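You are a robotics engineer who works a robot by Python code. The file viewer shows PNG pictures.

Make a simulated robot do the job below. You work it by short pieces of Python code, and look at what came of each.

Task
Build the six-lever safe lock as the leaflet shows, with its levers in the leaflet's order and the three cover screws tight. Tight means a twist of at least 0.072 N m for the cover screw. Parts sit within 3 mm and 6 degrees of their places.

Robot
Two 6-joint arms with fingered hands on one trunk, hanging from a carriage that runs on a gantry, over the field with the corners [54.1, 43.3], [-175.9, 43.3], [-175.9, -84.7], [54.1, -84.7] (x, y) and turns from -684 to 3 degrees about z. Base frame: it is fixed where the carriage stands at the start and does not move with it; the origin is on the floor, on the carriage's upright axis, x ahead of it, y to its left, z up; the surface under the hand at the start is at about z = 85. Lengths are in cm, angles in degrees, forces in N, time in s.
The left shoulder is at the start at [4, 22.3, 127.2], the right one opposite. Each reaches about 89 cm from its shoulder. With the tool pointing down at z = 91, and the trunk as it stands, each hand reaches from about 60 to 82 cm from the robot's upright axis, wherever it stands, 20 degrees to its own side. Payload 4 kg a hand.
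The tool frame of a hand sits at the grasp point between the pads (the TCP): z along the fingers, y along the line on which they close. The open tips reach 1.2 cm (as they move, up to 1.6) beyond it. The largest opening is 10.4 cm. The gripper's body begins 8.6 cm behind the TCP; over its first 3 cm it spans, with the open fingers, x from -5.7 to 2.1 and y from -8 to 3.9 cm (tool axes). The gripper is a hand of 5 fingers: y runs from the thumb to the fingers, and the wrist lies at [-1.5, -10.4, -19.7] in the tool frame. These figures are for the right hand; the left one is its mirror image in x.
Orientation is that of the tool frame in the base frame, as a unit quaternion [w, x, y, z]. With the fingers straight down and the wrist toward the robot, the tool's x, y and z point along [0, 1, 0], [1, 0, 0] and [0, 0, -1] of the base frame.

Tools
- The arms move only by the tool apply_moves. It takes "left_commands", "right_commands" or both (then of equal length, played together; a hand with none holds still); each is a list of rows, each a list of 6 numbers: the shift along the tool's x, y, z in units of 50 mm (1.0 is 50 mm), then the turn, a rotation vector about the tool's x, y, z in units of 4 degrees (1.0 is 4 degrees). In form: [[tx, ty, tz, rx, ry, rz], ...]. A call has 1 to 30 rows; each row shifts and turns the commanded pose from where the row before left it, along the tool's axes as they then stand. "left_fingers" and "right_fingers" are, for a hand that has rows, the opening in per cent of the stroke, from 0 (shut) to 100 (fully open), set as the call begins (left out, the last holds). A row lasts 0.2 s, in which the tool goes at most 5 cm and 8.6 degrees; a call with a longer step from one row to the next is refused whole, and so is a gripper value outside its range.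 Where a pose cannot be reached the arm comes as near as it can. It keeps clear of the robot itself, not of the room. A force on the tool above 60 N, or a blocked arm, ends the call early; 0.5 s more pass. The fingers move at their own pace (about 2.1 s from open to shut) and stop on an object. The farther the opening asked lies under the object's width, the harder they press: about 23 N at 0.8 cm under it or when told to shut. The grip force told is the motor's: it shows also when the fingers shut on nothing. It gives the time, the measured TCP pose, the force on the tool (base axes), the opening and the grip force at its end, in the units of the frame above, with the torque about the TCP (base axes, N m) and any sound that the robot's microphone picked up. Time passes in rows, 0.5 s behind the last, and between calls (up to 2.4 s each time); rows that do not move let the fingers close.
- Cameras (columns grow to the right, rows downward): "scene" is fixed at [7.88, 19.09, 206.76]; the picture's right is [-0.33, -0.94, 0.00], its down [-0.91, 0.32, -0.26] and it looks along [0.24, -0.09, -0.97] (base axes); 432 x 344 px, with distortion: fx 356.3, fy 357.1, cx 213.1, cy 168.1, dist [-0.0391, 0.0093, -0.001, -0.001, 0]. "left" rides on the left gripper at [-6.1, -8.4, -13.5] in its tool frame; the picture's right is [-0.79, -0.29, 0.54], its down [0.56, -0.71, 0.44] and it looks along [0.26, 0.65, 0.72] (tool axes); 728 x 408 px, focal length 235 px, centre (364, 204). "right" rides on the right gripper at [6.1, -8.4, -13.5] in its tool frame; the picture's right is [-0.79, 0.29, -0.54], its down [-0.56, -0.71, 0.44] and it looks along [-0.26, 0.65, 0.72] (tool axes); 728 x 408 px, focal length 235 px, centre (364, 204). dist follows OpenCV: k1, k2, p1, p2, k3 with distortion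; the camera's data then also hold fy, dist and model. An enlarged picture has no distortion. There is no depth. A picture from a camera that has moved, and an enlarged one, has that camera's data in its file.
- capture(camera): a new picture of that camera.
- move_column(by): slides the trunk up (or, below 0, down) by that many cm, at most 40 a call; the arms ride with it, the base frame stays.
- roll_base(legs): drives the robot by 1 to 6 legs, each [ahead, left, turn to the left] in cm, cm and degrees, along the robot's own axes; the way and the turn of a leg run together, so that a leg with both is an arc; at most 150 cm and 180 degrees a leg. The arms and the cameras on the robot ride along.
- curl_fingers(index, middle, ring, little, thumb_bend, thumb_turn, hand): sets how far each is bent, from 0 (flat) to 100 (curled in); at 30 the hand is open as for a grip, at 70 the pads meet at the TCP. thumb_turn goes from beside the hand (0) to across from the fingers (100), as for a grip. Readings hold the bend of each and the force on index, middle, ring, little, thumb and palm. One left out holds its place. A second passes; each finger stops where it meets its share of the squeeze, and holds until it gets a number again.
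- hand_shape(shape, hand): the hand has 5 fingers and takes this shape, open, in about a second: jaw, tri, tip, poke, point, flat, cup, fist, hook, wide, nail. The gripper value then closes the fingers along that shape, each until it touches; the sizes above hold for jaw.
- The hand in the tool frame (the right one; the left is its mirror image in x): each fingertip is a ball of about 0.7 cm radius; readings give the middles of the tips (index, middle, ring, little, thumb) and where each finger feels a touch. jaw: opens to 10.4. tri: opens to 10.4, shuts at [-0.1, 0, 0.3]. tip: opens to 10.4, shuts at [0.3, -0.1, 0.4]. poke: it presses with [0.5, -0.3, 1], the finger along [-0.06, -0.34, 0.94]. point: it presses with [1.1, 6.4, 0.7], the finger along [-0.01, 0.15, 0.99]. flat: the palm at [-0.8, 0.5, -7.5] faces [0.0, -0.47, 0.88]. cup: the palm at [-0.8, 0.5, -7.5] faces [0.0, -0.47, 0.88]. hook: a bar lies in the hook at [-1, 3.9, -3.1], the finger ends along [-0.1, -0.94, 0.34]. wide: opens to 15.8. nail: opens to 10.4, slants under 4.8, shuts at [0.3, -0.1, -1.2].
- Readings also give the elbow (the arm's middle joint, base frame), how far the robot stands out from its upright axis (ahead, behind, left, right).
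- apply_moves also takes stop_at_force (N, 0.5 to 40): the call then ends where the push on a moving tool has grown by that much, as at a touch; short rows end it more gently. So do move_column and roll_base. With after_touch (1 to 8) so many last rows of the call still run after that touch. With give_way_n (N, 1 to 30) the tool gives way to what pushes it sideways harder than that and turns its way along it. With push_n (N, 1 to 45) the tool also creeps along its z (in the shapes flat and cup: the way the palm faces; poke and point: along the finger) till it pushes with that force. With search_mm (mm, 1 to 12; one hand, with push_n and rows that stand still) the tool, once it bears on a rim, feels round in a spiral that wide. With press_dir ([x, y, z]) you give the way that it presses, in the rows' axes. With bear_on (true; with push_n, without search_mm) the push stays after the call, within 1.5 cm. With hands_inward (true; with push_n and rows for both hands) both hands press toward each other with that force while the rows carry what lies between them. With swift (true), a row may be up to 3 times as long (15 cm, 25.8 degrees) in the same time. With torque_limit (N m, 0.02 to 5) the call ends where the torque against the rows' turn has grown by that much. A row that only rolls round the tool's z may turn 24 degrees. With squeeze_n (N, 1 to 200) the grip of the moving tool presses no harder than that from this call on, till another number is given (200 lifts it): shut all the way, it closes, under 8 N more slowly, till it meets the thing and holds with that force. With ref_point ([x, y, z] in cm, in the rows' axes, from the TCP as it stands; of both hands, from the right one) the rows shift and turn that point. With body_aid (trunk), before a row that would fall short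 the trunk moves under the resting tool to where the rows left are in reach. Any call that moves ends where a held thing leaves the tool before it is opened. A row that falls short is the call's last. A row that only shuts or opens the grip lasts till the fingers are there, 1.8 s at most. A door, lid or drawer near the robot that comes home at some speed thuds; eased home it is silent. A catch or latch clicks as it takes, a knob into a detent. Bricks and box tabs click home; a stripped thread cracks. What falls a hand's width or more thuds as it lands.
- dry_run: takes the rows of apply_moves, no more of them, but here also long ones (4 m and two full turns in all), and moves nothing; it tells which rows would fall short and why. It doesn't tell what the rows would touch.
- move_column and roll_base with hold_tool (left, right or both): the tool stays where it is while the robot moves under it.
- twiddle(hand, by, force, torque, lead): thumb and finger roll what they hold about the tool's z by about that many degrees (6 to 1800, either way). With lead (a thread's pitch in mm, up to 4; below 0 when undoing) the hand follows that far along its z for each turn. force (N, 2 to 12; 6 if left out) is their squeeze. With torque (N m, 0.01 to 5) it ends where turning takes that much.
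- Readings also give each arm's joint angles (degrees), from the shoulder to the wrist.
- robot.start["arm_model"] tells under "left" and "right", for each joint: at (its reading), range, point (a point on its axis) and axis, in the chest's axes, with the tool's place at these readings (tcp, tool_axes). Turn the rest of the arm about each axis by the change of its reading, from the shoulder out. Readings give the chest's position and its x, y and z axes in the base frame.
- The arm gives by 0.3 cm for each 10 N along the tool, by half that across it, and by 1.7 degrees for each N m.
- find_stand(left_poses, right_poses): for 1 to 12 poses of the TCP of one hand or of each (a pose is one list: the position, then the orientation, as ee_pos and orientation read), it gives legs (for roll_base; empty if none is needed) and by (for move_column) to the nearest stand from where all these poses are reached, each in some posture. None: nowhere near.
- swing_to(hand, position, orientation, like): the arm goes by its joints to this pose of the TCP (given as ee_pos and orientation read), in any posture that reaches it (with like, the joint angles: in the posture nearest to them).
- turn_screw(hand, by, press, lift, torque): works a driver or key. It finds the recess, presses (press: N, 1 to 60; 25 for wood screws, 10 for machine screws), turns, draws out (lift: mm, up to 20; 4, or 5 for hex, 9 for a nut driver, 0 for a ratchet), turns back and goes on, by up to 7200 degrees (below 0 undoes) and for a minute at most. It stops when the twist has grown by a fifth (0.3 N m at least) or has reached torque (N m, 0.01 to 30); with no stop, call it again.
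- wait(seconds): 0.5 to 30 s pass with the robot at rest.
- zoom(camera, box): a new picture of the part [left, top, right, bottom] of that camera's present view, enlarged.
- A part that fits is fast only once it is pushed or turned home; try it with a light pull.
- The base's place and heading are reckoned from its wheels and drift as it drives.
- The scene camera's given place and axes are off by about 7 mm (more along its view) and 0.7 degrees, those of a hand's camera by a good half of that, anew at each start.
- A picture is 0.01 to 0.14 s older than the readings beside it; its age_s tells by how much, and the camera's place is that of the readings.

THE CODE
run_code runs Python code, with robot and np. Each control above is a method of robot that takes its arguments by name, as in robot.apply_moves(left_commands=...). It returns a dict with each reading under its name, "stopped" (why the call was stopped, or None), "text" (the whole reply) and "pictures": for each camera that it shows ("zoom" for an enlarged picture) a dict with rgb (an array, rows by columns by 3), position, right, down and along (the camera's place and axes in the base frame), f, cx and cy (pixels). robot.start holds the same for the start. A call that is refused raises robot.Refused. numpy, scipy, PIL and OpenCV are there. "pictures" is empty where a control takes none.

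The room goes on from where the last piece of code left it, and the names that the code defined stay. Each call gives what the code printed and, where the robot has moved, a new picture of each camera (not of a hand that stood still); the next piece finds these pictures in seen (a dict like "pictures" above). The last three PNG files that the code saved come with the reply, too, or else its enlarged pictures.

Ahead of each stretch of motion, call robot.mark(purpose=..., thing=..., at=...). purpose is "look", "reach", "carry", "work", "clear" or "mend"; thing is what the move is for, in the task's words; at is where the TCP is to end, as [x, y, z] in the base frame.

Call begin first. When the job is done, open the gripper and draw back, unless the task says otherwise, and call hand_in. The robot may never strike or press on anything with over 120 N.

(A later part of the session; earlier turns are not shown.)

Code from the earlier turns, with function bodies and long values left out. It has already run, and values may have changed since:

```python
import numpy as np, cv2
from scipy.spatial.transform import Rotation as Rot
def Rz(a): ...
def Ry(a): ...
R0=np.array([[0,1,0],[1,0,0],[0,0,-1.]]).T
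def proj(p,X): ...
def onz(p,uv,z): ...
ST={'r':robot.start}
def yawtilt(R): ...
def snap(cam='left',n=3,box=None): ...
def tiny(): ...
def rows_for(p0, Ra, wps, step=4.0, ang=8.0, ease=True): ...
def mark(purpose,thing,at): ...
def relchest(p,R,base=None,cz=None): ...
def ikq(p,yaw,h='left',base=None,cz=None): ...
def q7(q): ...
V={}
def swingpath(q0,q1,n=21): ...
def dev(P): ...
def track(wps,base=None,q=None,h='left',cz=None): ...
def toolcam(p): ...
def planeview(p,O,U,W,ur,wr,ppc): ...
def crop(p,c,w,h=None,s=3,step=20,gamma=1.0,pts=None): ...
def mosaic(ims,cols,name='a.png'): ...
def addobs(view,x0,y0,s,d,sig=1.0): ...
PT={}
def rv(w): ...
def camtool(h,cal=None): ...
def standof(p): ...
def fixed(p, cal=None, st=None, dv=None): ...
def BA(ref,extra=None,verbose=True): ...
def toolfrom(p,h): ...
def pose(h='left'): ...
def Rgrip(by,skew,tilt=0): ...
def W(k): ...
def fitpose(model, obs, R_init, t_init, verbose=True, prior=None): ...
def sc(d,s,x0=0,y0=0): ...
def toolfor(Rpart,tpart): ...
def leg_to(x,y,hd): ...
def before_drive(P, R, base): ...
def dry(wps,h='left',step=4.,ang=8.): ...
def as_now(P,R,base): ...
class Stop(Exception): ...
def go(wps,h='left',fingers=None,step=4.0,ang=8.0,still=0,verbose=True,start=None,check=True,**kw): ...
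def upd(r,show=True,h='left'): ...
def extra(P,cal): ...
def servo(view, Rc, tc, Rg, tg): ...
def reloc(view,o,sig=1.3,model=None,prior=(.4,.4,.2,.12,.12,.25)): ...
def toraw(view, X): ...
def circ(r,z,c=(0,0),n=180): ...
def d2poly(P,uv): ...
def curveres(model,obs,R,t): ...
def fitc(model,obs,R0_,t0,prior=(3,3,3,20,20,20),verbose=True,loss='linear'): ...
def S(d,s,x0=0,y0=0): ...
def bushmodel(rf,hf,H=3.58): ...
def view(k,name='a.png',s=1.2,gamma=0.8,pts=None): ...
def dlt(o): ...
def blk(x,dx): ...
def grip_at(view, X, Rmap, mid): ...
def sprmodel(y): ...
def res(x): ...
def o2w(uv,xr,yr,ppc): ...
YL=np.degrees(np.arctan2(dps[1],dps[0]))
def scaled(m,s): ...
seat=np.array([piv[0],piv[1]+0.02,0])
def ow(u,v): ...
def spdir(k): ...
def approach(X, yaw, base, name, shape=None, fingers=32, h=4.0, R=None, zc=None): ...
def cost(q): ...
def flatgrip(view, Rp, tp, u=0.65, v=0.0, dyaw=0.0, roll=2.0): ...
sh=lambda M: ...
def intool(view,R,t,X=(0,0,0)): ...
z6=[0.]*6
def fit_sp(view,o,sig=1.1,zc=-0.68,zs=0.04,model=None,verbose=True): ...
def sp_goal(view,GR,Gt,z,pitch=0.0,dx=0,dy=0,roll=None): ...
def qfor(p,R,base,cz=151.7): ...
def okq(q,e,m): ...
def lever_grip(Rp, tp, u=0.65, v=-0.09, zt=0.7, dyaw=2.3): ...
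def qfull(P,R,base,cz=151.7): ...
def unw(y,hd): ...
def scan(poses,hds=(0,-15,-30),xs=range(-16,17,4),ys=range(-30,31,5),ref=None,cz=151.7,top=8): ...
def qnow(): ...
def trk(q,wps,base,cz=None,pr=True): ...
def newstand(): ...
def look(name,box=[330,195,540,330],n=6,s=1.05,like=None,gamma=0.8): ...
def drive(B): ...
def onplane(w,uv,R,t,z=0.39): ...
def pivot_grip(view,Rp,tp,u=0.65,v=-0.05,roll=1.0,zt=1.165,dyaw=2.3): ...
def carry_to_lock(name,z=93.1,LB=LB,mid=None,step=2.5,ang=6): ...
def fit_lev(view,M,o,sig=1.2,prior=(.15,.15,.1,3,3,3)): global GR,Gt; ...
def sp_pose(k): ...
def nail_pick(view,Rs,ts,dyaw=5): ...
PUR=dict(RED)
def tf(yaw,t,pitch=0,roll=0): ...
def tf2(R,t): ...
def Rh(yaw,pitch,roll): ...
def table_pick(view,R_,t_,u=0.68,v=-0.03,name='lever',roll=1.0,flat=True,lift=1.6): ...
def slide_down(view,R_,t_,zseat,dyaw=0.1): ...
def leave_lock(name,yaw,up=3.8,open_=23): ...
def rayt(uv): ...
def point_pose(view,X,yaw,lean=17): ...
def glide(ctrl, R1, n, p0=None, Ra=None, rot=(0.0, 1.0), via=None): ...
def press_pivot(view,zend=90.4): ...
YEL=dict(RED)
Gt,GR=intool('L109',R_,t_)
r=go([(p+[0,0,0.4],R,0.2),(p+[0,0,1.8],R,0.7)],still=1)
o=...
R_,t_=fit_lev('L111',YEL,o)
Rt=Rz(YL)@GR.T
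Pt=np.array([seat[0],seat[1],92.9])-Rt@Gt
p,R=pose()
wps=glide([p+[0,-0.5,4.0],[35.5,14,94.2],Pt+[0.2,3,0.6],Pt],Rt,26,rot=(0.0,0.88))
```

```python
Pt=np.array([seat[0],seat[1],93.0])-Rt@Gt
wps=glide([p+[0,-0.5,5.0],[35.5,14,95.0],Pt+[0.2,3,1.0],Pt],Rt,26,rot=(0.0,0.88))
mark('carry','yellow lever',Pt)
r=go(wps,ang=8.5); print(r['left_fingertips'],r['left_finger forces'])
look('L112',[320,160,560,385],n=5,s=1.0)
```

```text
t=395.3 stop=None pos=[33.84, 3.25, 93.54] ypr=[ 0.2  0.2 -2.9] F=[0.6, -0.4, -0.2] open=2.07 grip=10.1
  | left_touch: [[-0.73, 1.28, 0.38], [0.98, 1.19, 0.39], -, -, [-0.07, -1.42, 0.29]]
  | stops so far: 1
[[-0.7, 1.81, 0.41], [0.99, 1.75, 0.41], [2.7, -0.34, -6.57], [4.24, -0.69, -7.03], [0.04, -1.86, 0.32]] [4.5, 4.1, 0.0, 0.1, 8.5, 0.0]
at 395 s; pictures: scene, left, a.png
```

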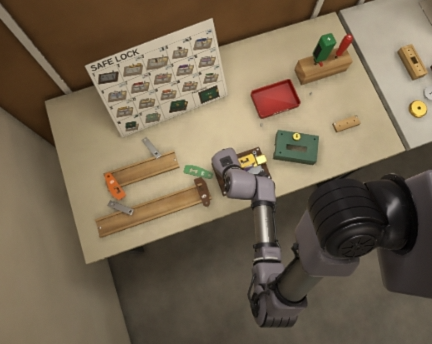

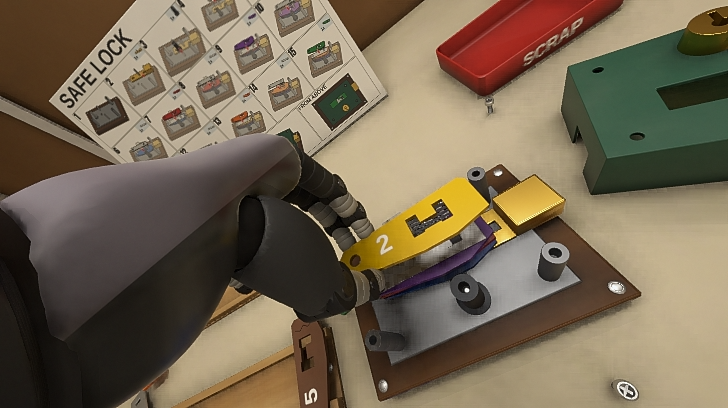

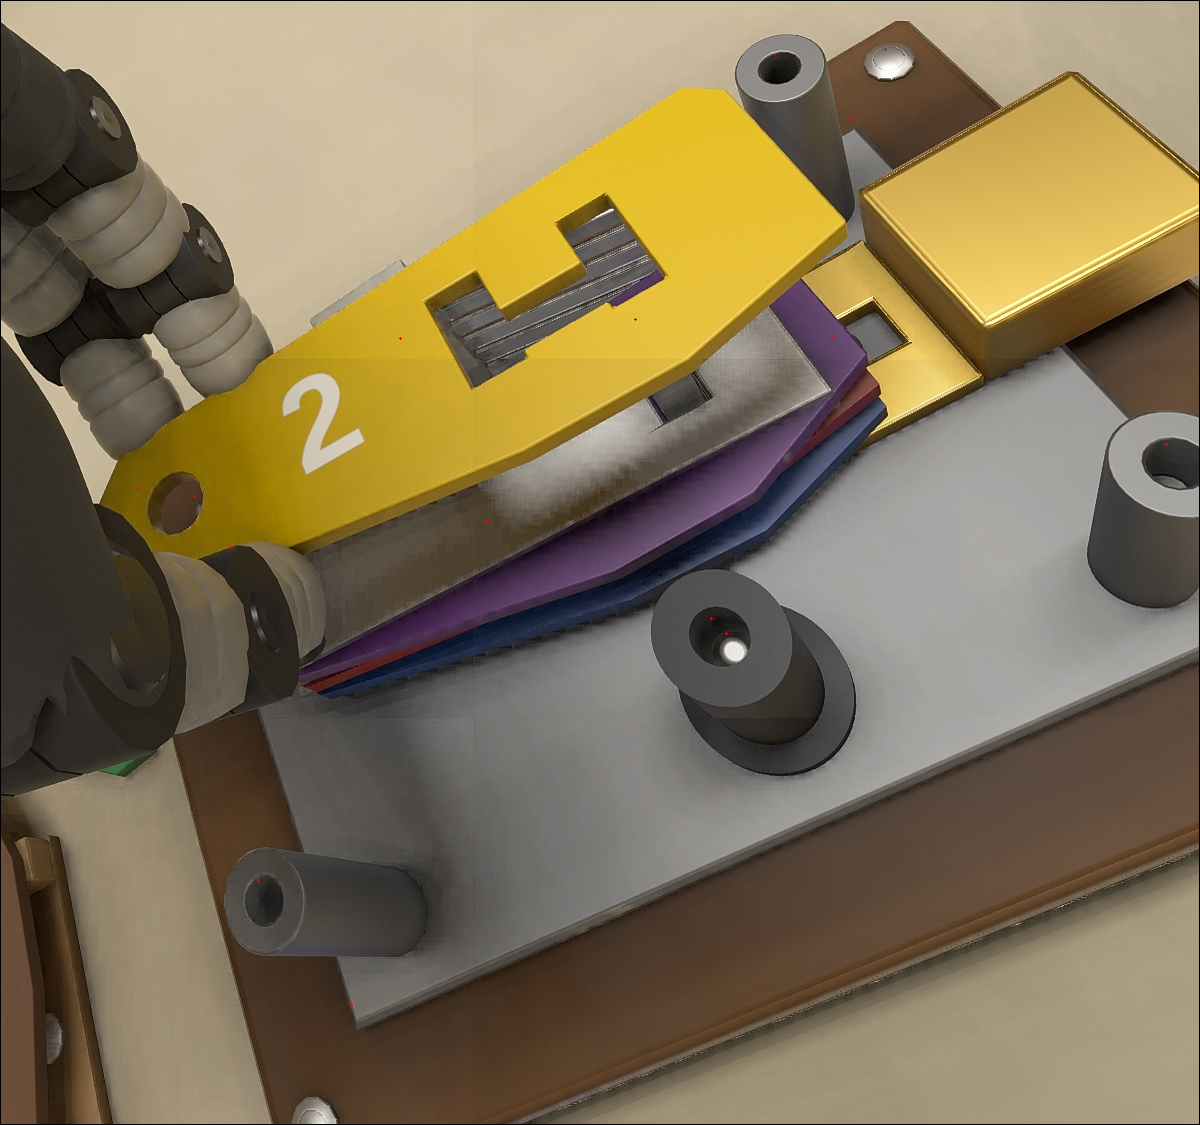

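```python
w=W('L112')
for k in PT: print(k,np.round(PT[k],2),np.round(proj(w,[PT[k]])[0],0))
```

```text
PF [36.15 -6.26 91.94] [775.  55.]
PL [29.44  5.13 91.94] [258. 881.]
PN [29.38 -6.42 91.94] [1166.  445.]
b_h1 [54.25 -8.46 87.29] [ 479. -314.]
b_h2 [ 52.51 -10.49  87.39] [ 577. -339.]
b_h3 [50.06 -8.36 87.35] [ 548. -241.]
b_h4 [51.78 -6.34 87.33] [ 448. -223.]
b_s1 [45.26 -2.47 86.02] [439.  47.]
b_s1a [46.13 -2.64 85.68] [435.  29.]
b_s1b [45.57 -3.29 85.83] [466.  24.]
b_s2 [50.01 -6.54 85.74] [ 505. -149.]
b_st [47.99 -4.82 89.43] [ 425. -172.]
b_t1 [45.11 -0.48 85.87] [373. 101.]
b_t2 [43.28 -2.58 85.91] [480. 101.]
cFL [37.12  6.22 87.77] [195. 497.]
cNL [28.33  6.26 87.77] [ 351. 1005.]
cNR [28.28 -7.5  87.77] [1295.  586.]
g1 [33.71  1.13 88.14] [486. 522.]
g2 [33.68 -5.03 88.14] [832. 337.]
green_h [35.3  10.31 85.79] [107. 694.]
key [29.91 -1.44 90.74] [726. 633.]
piv [33.71  4.12 91.85] [231. 547.]
scr2 [ 46.42 -13.62  87.01] [ 846. -302.]
sq [36.39  0.72 90.11] [401. 339.]
wFL [38.12  7.5  87.5 ] [138. 489.]
wFR [38.04 -8.84 87.5 ] [886.  49.]
cFR [37.04 -7.56 87.76] [852. 118.]
wNR [27.29 -8.77 87.5 ] [1475.  619.]
stump [33.71 -2.61 91.78] [635. 320.]
t1 [35.13  2.33 87.99] [396. 486.]
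t2 [32.36  2.35 87.96] [461. 632.]
H1 [ 36.45 -40.55  86.84] [ 3676. -1425.]
H2 [ 36.45 -43.54  86.82] [ 4088. -1659.]
H3 [ 36.44 -46.54  86.79] [ 4550. -1920.]
Hs1 [ 37.66 -39.25  86.95] [ 3310. -1329.]
Hs2 [ 37.63 -47.81  86.9 ] [ 4469. -2000.]
Hc [ 34.66 -48.31  86.74] [ 5407. -2191.]
scr1 [23.23 -5.61 87.07] [1521. 1130.]
wNL [27.35  7.54 87.5 ] [ 309. 1113.]
bushtop [29.95 -1.42 91.49] [711. 618.]
spA [35.8   1.53 91.7 ] [332. 355.]
spB [36.97  1.52 91.72] [307. 298.]
spC [36.95 -0.22 91.7 ] [399. 243.]
spD [35.79 -0.22 91.68] [428. 299.]
spLt [35.46 -3.69 91.66] [643. 194.]
at 395 s; pictures: none, as the robot has not moved
```

```python
reloc('L112',S({'bushtop':(721,638),'PL':(263,901),'PN':(1169,464),'PF':(780,68),'cNL':(356,1022),'cFR':(856,129),'wFR':(889,61)},1.0))
o=S({'c':(176,503),'p4':(119,458),'t1':(682,87),'t2':(726,91),'t3':(846,224),'b2':(690,359),'g2':(607,193),'g1':(666,277),'g4':(424,301),'g3':(473,389)},1.0)
R_,t_=fit_lev('L112',YEL,o)
Pn,Rn=servo('L112',R_,t_,Rz(YL+0.1),np.r_[seat[:2],92.15]); print(Pn-pose()[0],yawtilt(Rn))
```

```text
reloc L112 [ 0.199 -0.07   0.114  0.055  0.012 -0.133] px [3.9 1.3 4.3 2.  0.5 1.6 0.6]
t [34.016  3.93  93.28 ] ypr [-88.812   2.036   0.342] rms 1.02 max 2.8 sd [0.02 0.01 0.03 0.28 0.53 0.16]
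in tool [ 0.67 -0.07  0.24] [-88.8   4.9   0.4]
[-0.319  0.214 -1.107] [-0.906  0.291 -4.964]
at 395 s; pictures: none, as the robot has not moved
```

```python
p,R=pose(); Pn,Rn=servo('L112',R_,t_,Rz(YL+0.1)@Ry(-0.3),np.r_[seat[:2],92.2])
r=go([(Pn+[0,0,0.45],Rn,0.35),(Pn,Rn,0.25)],ang=2,stop_at_force=2.5); print(r['left_finger forces'])
look('L113',[320,160,560,385],n=5,s=1.0,like='L112')
```

```text
t=396.8 stop=None pos=[33.6, 3.51, 92.5] ypr=[-0.9  0.6 -5.7] F=[-0.1, -0.7, -0.5] open=2.07 grip=10.0
  | left_touch: [[-0.7, 1.25, 0.44], [1.1, 1.25, 0.43], -, -, [-0.13, -1.41, 0.3]]
  | stops so far: 1
[4.6, 4.1, 0.1, 0.0, 8.4, 0.0]
at 397 s; pictures: scene, left, a.png
```

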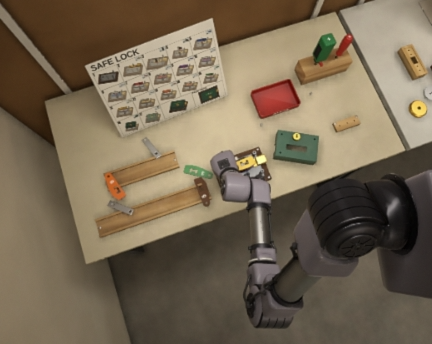

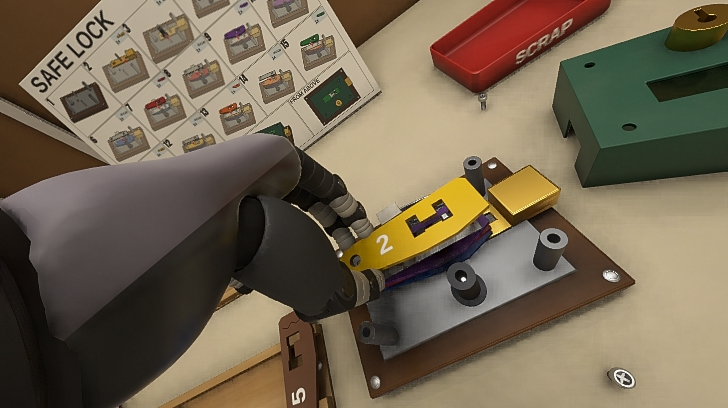

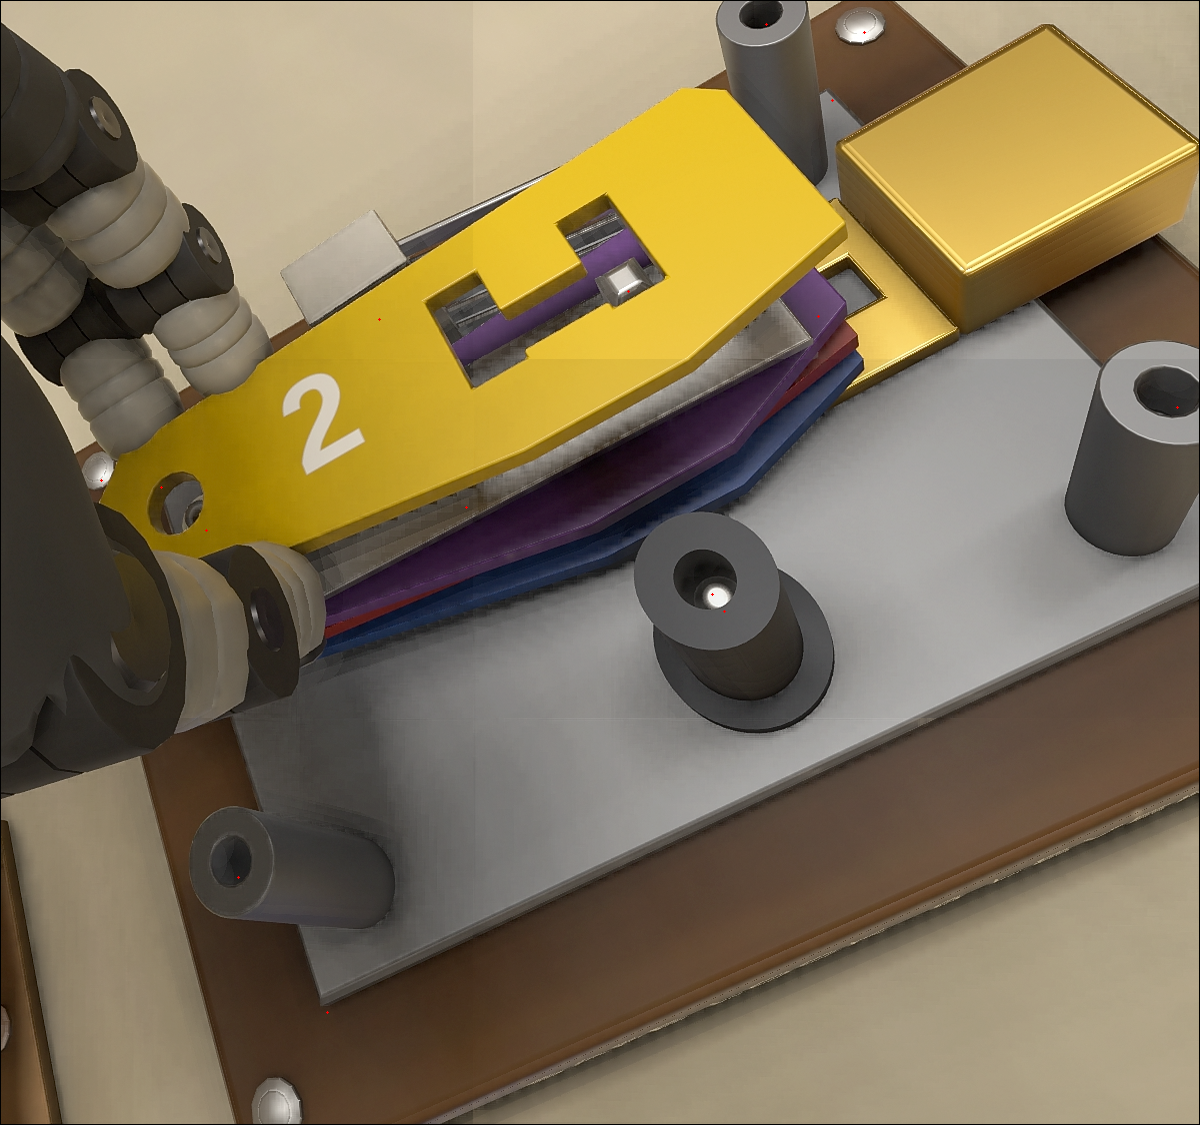

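```python
reloc('L113',S({'bushtop':(706,580),'PL':(231,862),'PN':(1166,391),'PF':(761,11),'cNL':(323,1000),'cFR':(826,91),'wFR':(860,25),'wNL':(277,1104),'stump':(622,279),'piv':(198,514)},1.0))
o=S({'c':(176,503),'p4':(119,458),'t1':(682,87),'t2':(726,91),'t3':(846,224),'b2':(690,359),'g2':(607,193),'g1':(666,277),'g4':(424,301),'g3':(473,389)},1.0)
R_,t_=fit_lev('L113',YEL,o)
Pn,Rn=servo('L113',R_,t_,Rz(YL+0.1),np.r_[seat[:2],92.15]); print(Pn-pose()[0],yawtilt(Rn))
print('stump in lever',R_.T@(PT['stump']-t_),'piv',R_.T@(PT['piv']-t_))
```

```text
reloc L113 [ 0.011 -0.046  0.037  0.026  0.161 -0.015] px [3.  2.6 0.8 2.2 4.5 1.7 1.9 6.4 0.7 4.3]
t [33.699  4.159 92.138] ypr [-89.82   -0.582  -0.232] rms 1.02 max 2.7 sd [0.02 0.01 0.03 0.28 0.53 0.16]
in tool [ 0.67 -0.07  0.24] [-88.8   4.9   0.4]
[ 0.006 -0.025  0.006] [-1.039  0.148 -4.958]
stump in lever [ 6.768 -0.006 -0.426] piv [ 0.039  0.009 -0.29 ]
at 397 s; pictures: none, as the robot has not moved
```

```python
slide_down('L113',R_,t_,89.88)
look('L114',[320,160,560,385],n=5,s=1.0,like='L113')
```

```text
corr [ 0.006 -0.025  0.006]
t=399.2 stop=stopped in row 8 (left hand): the force on the tool changed by as much as was asked; the commanded pose now lies on the row's line, as far along as the tool got pos=[33.73, 3.32, 90.63] ypr=[-0.7 -0.  -5.2] F=[1.7, -0.9, 2.3] open=1.33 grip=10.4
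  | left_touch: [[-1.02, 0.97, 0.98], [1.39, 0.56, 0.83], -, -, [0.25, -0.64, 0.59]]
  | stops so far: 1
  | stopped in row 8 (left hand): the force on the tool changed by as much as was asked; the commanded pose now lies on the row's line, as far along as the tool got
[[-0.62, 1.03, 0.17], [1.03, 0.93, 0.2], [2.7, -0.34, -6.57], [4.24, -0.69, -7.03], [-0.16, -0.51, -0.06]] [2.0, 1.8, 0.0, 0.0, 3.9, 0.0]
at 399 s; pictures: scene, left, a.png
```

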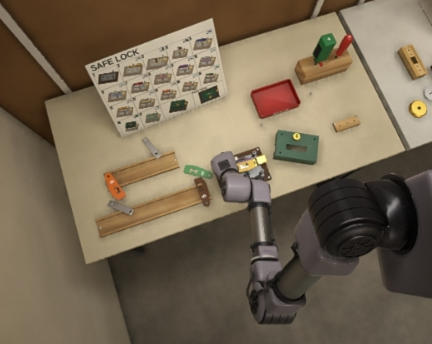

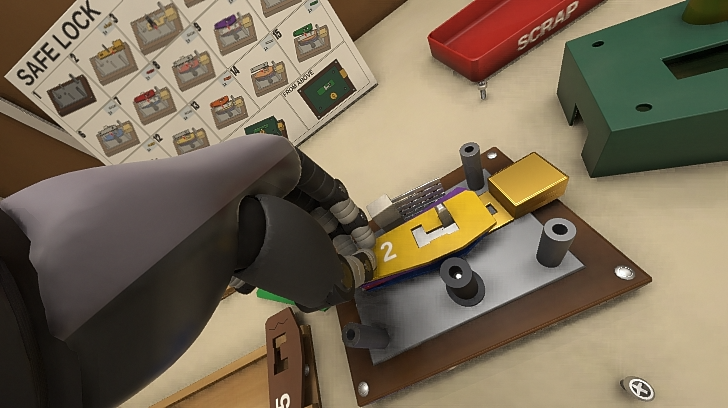

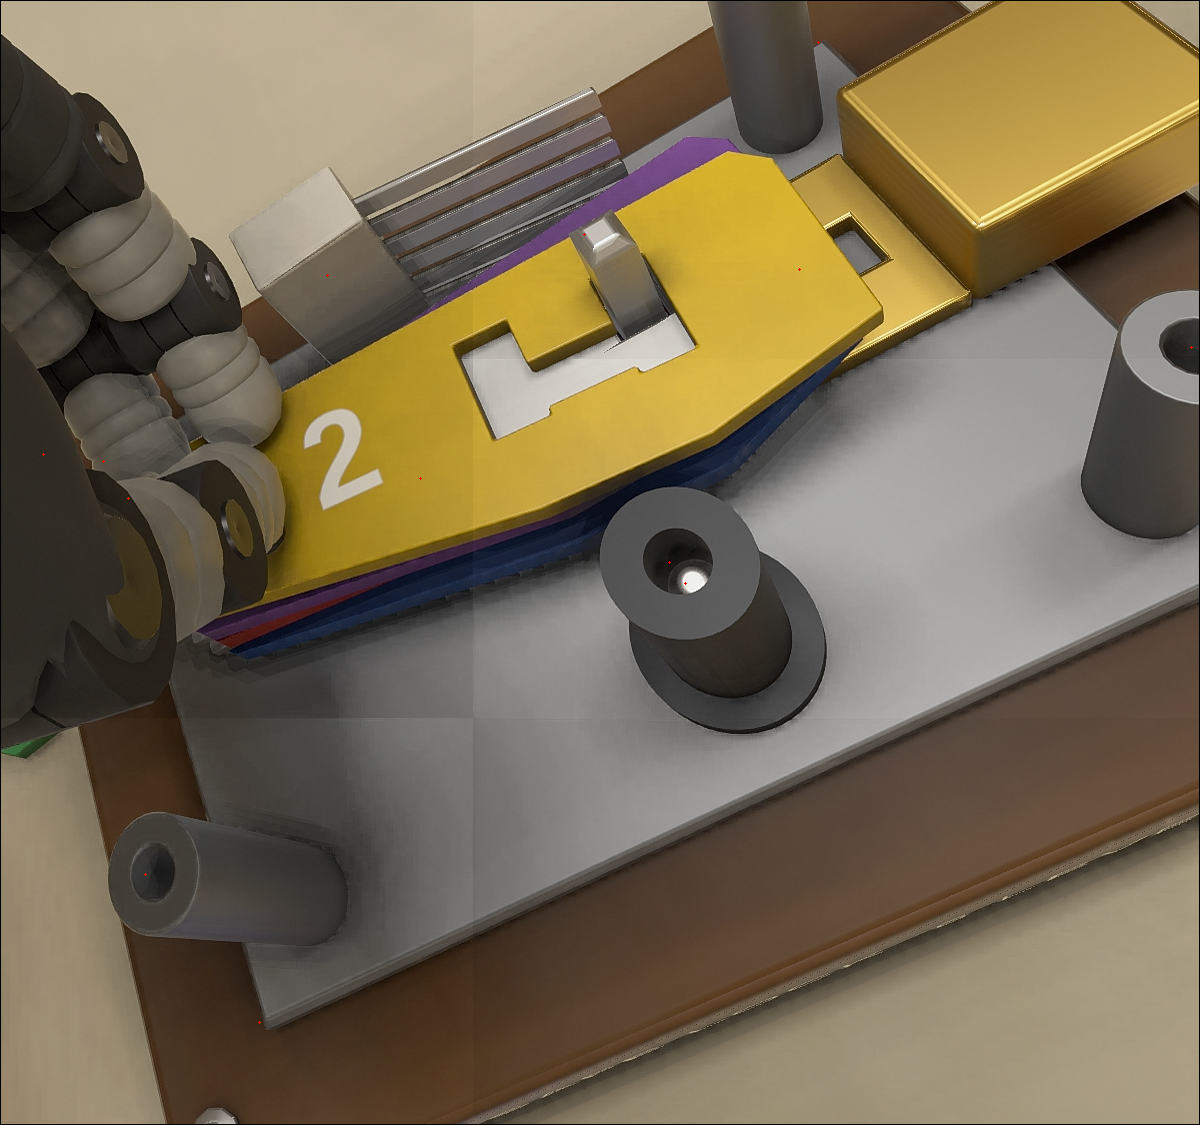

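```python
reloc('L114',S({'bushtop':(678,562),'PL':(152,871),'PN':(1192,346),'cNL':(267,1024),'cFR':(823,42),'stump':(599,232)},1.0))
w=W('L114')
o=S({'t1':(725,152),'t2':(772,158),'t3':(882,306),'b2':(712,435),'g1':(697,347),'g4':(451,345),'g3':(495,440)},1.0)
Ry_,ty_=fitc(YEL,[(w,o,1.2)],Rz(YL),np.r_[seat[:2],89.88],prior=(.1,.1,1,10,5,3))
o=S({'t1':(684,137),'t2':(728,139)},1.0)
Rp_,tp_=fitc(PUR,[(w,o,1.2)],Rz(YL),np.r_[seat[:2],89.31],prior=(.03,.03,.03,10,.3,.3))
```

```text
reloc L114 [ 0.009  0.026  0.128 -0.063 -0.046 -0.077] px [2.3 2.4 4.8 2.7 2.3 7.7]
t [33.778  4.084 89.954] ypr [-94.218   0.485   1.334] rms 0.98 max 1.7 sd [0.04 0.01 0.08 0.56 0.7  0.22]
t [33.717  4.192 89.305] ypr [-89.637  -2.718  -0.031] rms 0.57 max 1.0 sd [0.03 0.02 0.03 0.55 0.3  0.26]
at 399 s; pictures: none, as the robot has not moved
```

```python
for vw,pts in (('L113',{'pur':((846,301),89.70),'red':((857,338),89.12),'blue':((863,361),88.55)}),('L112',{'pur':((866,353),89.70),'red':((879,382),89.12),'blue':((886,405),88.55)})):
    w=W(vw)
    for k,(uv,z) in pts.items():
        X=np.ravel(onz(w,uv,z)); d=X[:2]-seat[:2]
        print(vw,k,X.round(2),'len %.2f'%np.hypot(*d),'yaw %.1f'%(np.degrees(np.arctan2(d[1],d[0])-np.arctan2(-1.29,9.17))))
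print([k for k in V if not k.startswith('L')])
```

```text
L113 pur [32.82 -5.09 89.7 ] len 9.27 yaw -87.5
L113 red [32.51 -5.01 89.12] len 9.22 yaw -89.4
L113 blue [32.4  -4.99 88.55] len 9.22 yaw -90.2
L112 pur [32.82 -5.09 89.7 ] len 9.27 yaw -87.5
L112 red [32.59 -5.07 89.12] len 9.28 yaw -88.9
L112 blue [32.45 -5.03 88.55] len 9.26 yaw -89.8
['R0', 'S0', 'R2', 'S2r', 'S2l', 'S5', 'S6', 'S7', 'S9', 'S10', 'S11', 'S12b', 'S12', 'S14', 'S26', 'S34', 'S20', 'S21', 'S22', 'S23', 'S24', 'S25', 'S27', 'S28', 'S29']
at 399 s; pictures: none, as the robot has not moved
```

```python
p,R=pose(); w=W('L114')
c=p+V['L114']['tR']@w['tR'].T@(np.r_[seat[:2],90.3]-w['tp'])
mark('work','yellow lever',p)
wps=[(c+Rz(a)@(p-c)+[0,0,-0.06],Rz(a)@R,0.3) for a in (1.5,3.0,4.2)]
r=go(wps,ang=2); print(r['left_finger forces'])
look('L115',[320,160,560,385],n=5,s=1.0,like='L114')
```

```text
t=400.3 stop=None pos=[33.71, 3.26, 90.59] ypr=[ 3.1  0.5 -5. ] F=[0.1, -0.7, 1.5] open=0.95 grip=10.1
  | left_touch: [[-0.91, 1.03, 0.89], [0.94, 0.37, 0.35], -, -, [0.07, -0.51, 0.49]]
  | stops so far: 1
[1.9, 2.1, 0.0, 0.1, 5.4, 0.0]
at 400 s; pictures: scene, left, a.png
```

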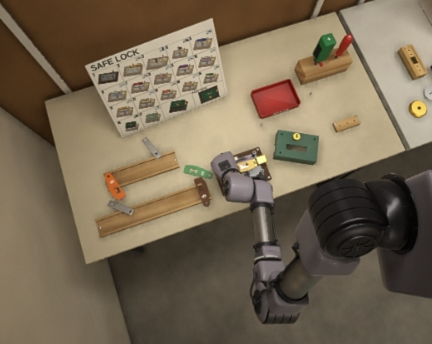

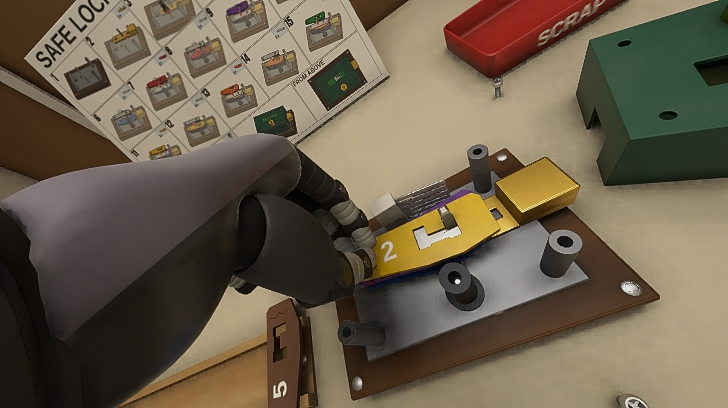

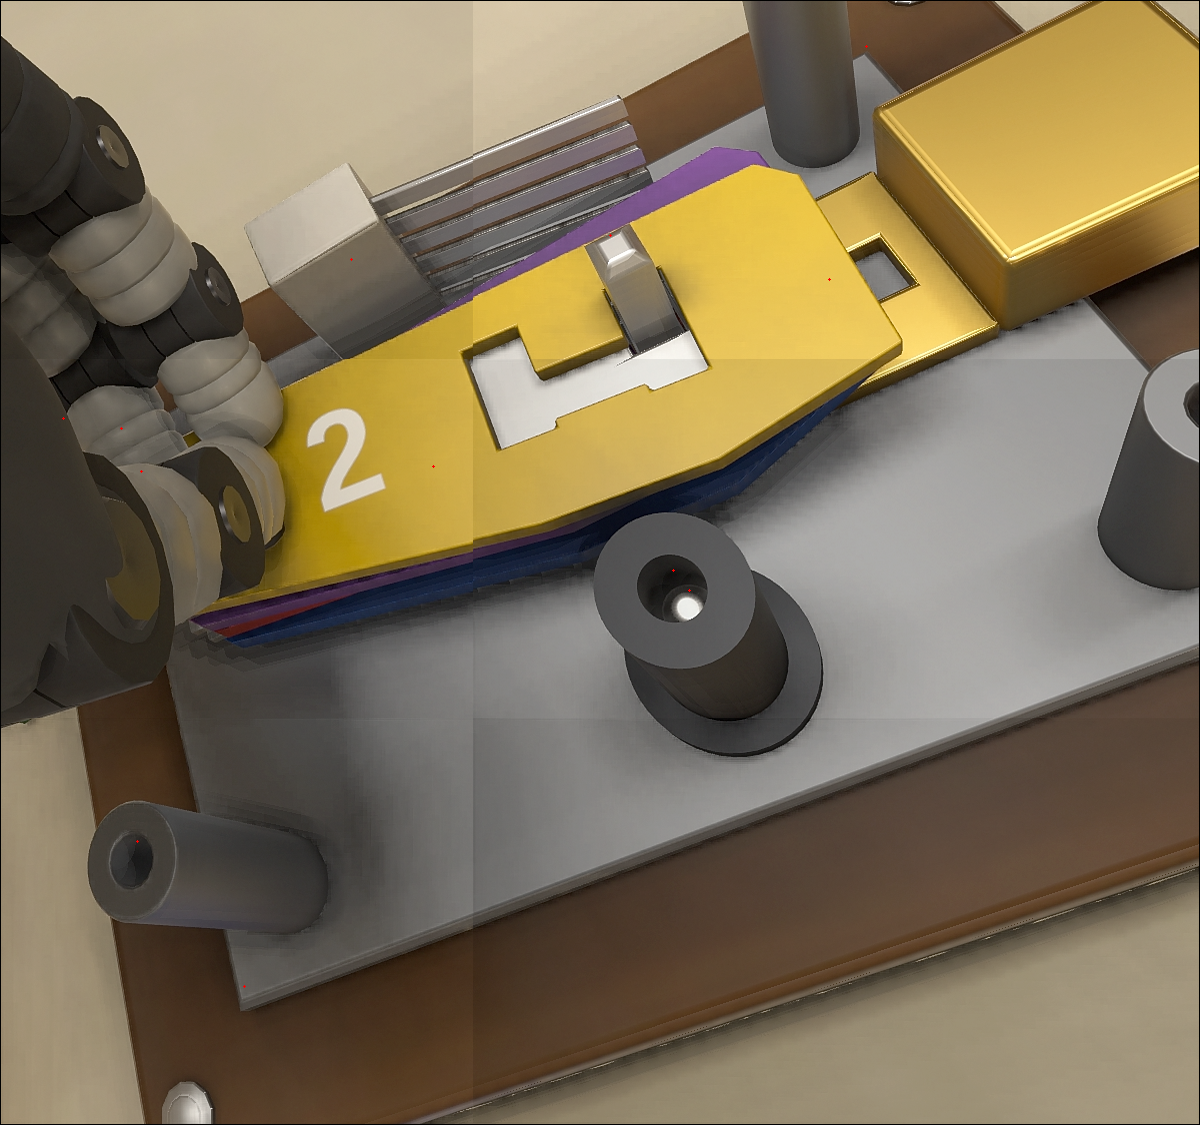

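```python
reloc('L115',S({'bushtop':(674,589),'PL':(132,861),'cNL':(243,1006),'cFR':(866,55),'stump':(615,245)},1.0))
Pg,Rg=pivot_grip('L115',Rz(YL),np.r_[seat[:2],89.9],u=0.68,v=-0.03,roll=1.0,zt=1.0); p,R=pose(); print(Pg,p,yawtilt(Rg))
mark('mend','yellow lever',Pg)
r=go([(p+[0,0,0.5],R,0.5),(Pg+[0,0,0.65],Rg,0.3),(Pg+[0,0,0.6],Rg,0.3),(Pg,Rg,0.3)],fingers=29,ang=3,stop_at_force=4); print(r['left_fingertips'],r['left_finger forces'])
if not r['stopped']:
    r=upd(robot.apply_moves(left_commands=[z6]*4,left_fingers=0,squeeze_n=8)); print(r['left_fingertips'],r['left_finger forces'])
look('L116',[320,160,560,385],n=5,s=1.0,like='L115')
```

```text
reloc L115 [ 0.202 -0.04   0.053 -0.12  -0.04  -0.153] px [2.  1.2 1.2 2.5 4.3]
[33.493  3.497 90.847] [33.708  3.536 90.583] [2.506 1.035 0.122]
t=401.2 stop=stopped in row 1 (left hand): the force on the tool changed by as much as was asked; the commanded pose now lies on the row's line, as far along as the tool got pos=[33.56, 3.47, 90.65] ypr=[ 3.1  0.6 -5.2] F=[0.3, 0.2, -0.3] open=2.48 grip=0.0
  | stops so far: 1
  | stopped in row 1 (left hand): the force on the tool changed by as much as was asked; the commanded pose now lies on the row's line, as far along as the tool got
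[[-0.78, 2.23, 0.38], [0.96, 2.24, 0.45], [2.62, -0.64, -5.64], [4.22, -1.03, -6.37], [0.01, -2.42, 0.33]] [0.0, 0.1, 0.0, 0.0, 0.0, 0.0]
at 401 s; pictures: scene, left, a.png
```

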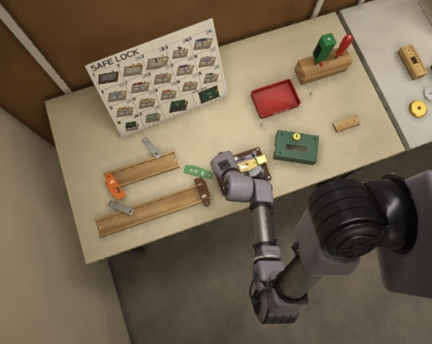

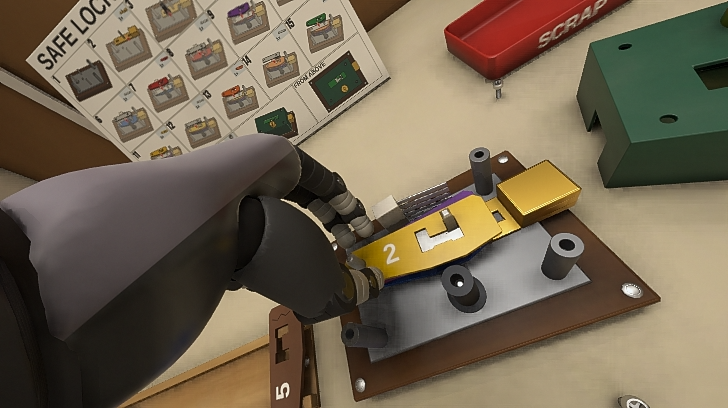

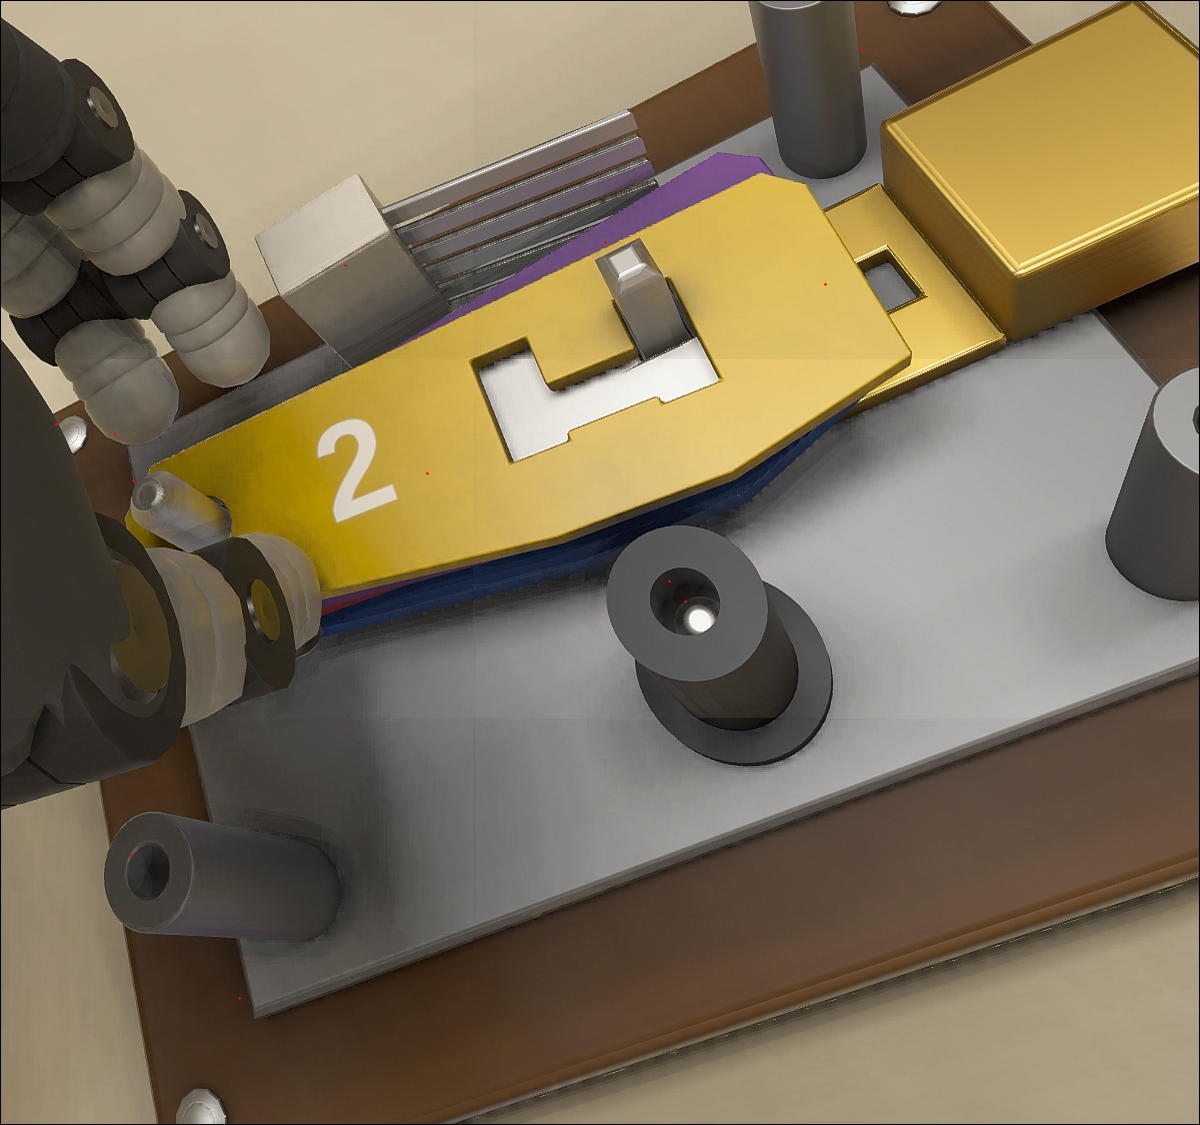

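```python
reloc('L116',S({'bushtop':(687,602),'PL':(148,870),'cNL':(255,1016),'cFR':(874,64),'stump':(626,260),'piv':(151,491)},1.0))
Pg,Rg=pivot_grip('L116',Rz(YL),np.r_[seat[:2],89.9],u=0.68,v=0.0,roll=0.3,zt=0.5,dyaw=0.7); p,R=pose(); print(Pg,p,yawtilt(Rg))
mark('mend','yellow lever',Pg)
r=go([(Pg,Rg,0.2)],ang=3,stop_at_force=4); print(r['left_fingertips'],r['left_finger forces'])
if not r['stopped']:
    r=upd(robot.apply_moves(left_commands=[z6]*4,left_fingers=19,squeeze_n=8)); print(r['left_fingertips'],r['left_finger forces'])
look('L117',[320,160,560,385],n=5,s=1.0,like='L116')
```

```text
reloc L116 [ 0.385  0.047  0.255 -0.203 -0.155 -0.04 ] px [2.2 1.9 3.8 2.6 3.  4. ]
[33.324  3.411 90.146] [33.631  3.502 90.581] [0.793 0.452 0.205]
t=402.3 stop=None pos=[33.43, 3.43, 90.06] ypr=[1.1 0.1 0.1] F=[-1.2, 0.1, 0.4] open=2.81 grip=0.1
  | stops so far: 1
[[-0.78, 2.23, 0.38], [0.96, 2.24, 0.45], [2.62, -0.64, -5.64], [4.2, -0.93, -6.24], [0.0, -2.25, 0.31]] [0.1, 0.0, 0.0, 0.1, 0.1, 0.1]
t=404.0 stop=None pos=[33.45, 3.33, 90.48] ypr=[ 1.  -0.1  0.1] F=[-0.03, 0.2, 5.05] open=2.13 grip=3.3
  | left_touch: [-, -, -, -, [0.02, -1.15, 0.55]]
  | stops so far: 1
[[-0.7, 1.57, 0.38], [0.98, 1.76, 0.33], [2.59, -0.67, -5.94], [4.26, -0.82, -6.54], [-0.02, -1.19, 0.08]] [0.0, 0.1, 0.0, 0.1, 7.2, 0.1]
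at 404 s; pictures: scene, left, a.png
```

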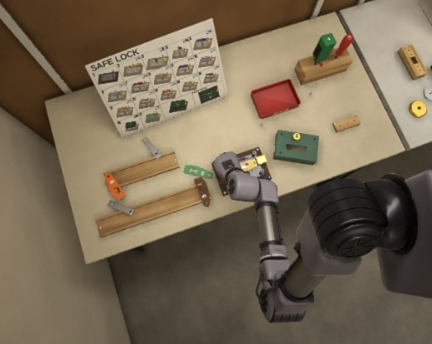

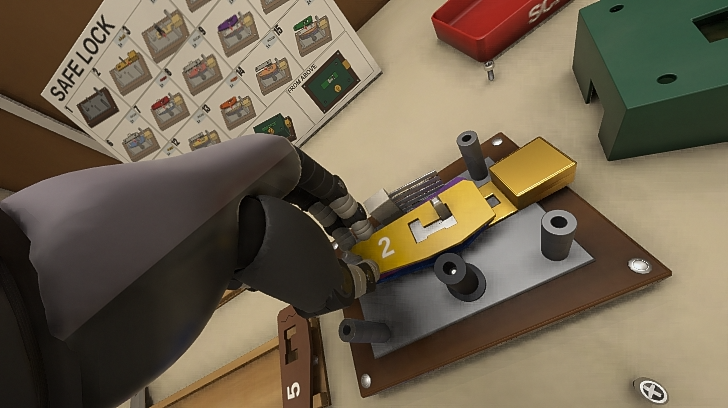

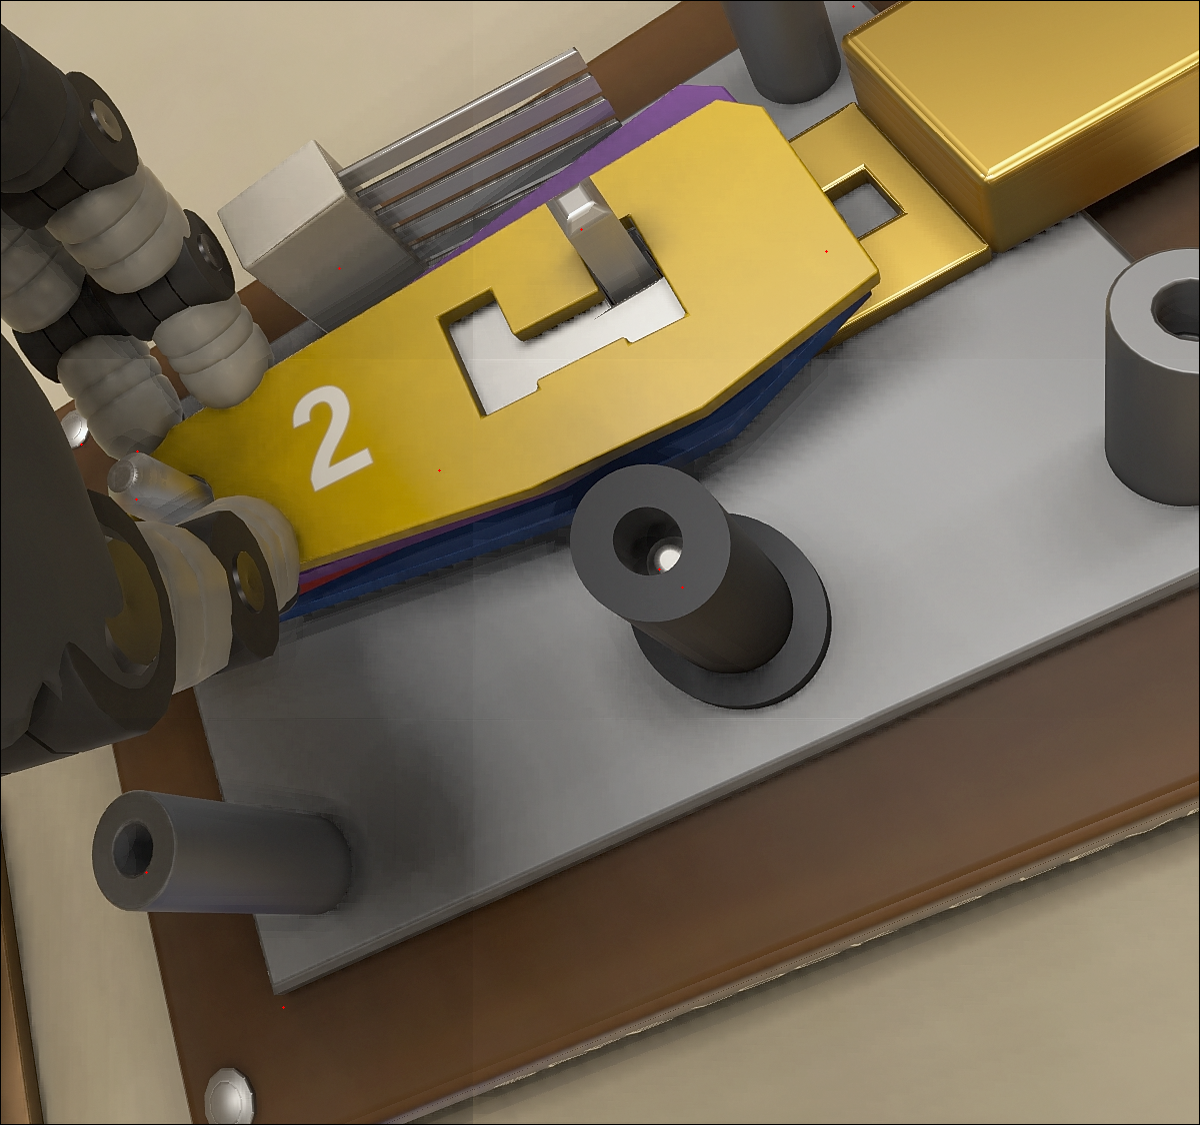

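```python
reloc('L117',S({'bushtop':(650,542),'PL':(134,849),'cNL':(275,990),'PN':(1185,310),'stump':(577,202),'piv':(123,474),'wNL':(229,1100)},1.0))
for vw,o in (('L115',{'t1':(752,165),'t2':(799,176),'t3':(900,343),'b2':(720,460),'g1':(710,369),'g4':(461,352),'g3':(500,450)}),
             ('L116',{'t1':(760,172),'t2':(806,184),'t3':(910,352),'b2':(730,472),'g1':(721,380),'g4':(470,360),'g3':(511,463)}),
             ('L117',{'t1':(717,99),'t2':(763,107),'t3':(878,271),'b2':(702,408),'g1':(686,315),'g4':(437,316),'g3':(483,417)})):
    Ry_,ty_=fitc(YEL,[(W(vw),S(o,1.0),1.2)],Rz(YL),np.r_[seat[:2],89.88],prior=(.1,.1,1,10,5,3))
```

```text
reloc L117 [ 0.134  0.098  0.057 -0.179 -0.026 -0.131] px [3.8 3.  5.2 5.1 7.8 5.2 3.6]
t [33.854  4.123 89.757] ypr [-94.202   0.008   4.379] rms 0.68 max 1.6 sd [0.04 0.01 0.09 0.63 0.83 0.22]
t [33.829  4.132 89.751] ypr [-93.953  -0.63    6.228] rms 0.48 max 0.9 sd [0.04 0.01 0.09 0.69 0.92 0.23]
t [33.78   4.082 89.977] ypr [-94.048  -0.109   7.29 ] rms 0.53 max 1.2 sd [0.04 0.01 0.08 0.61 0.83 0.23]
at 404 s; pictures: none, as the robot has not moved
```

```python
for i,k in enumerate(('L114','L116','L117')):
    w=W(k); crop(w,(600,300),640,520,s=2,step=0,gamma=0.6).save('abc'[i]+'.png')
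```

```text
at 404 s; pictures: a.png, b.png, c.png
```

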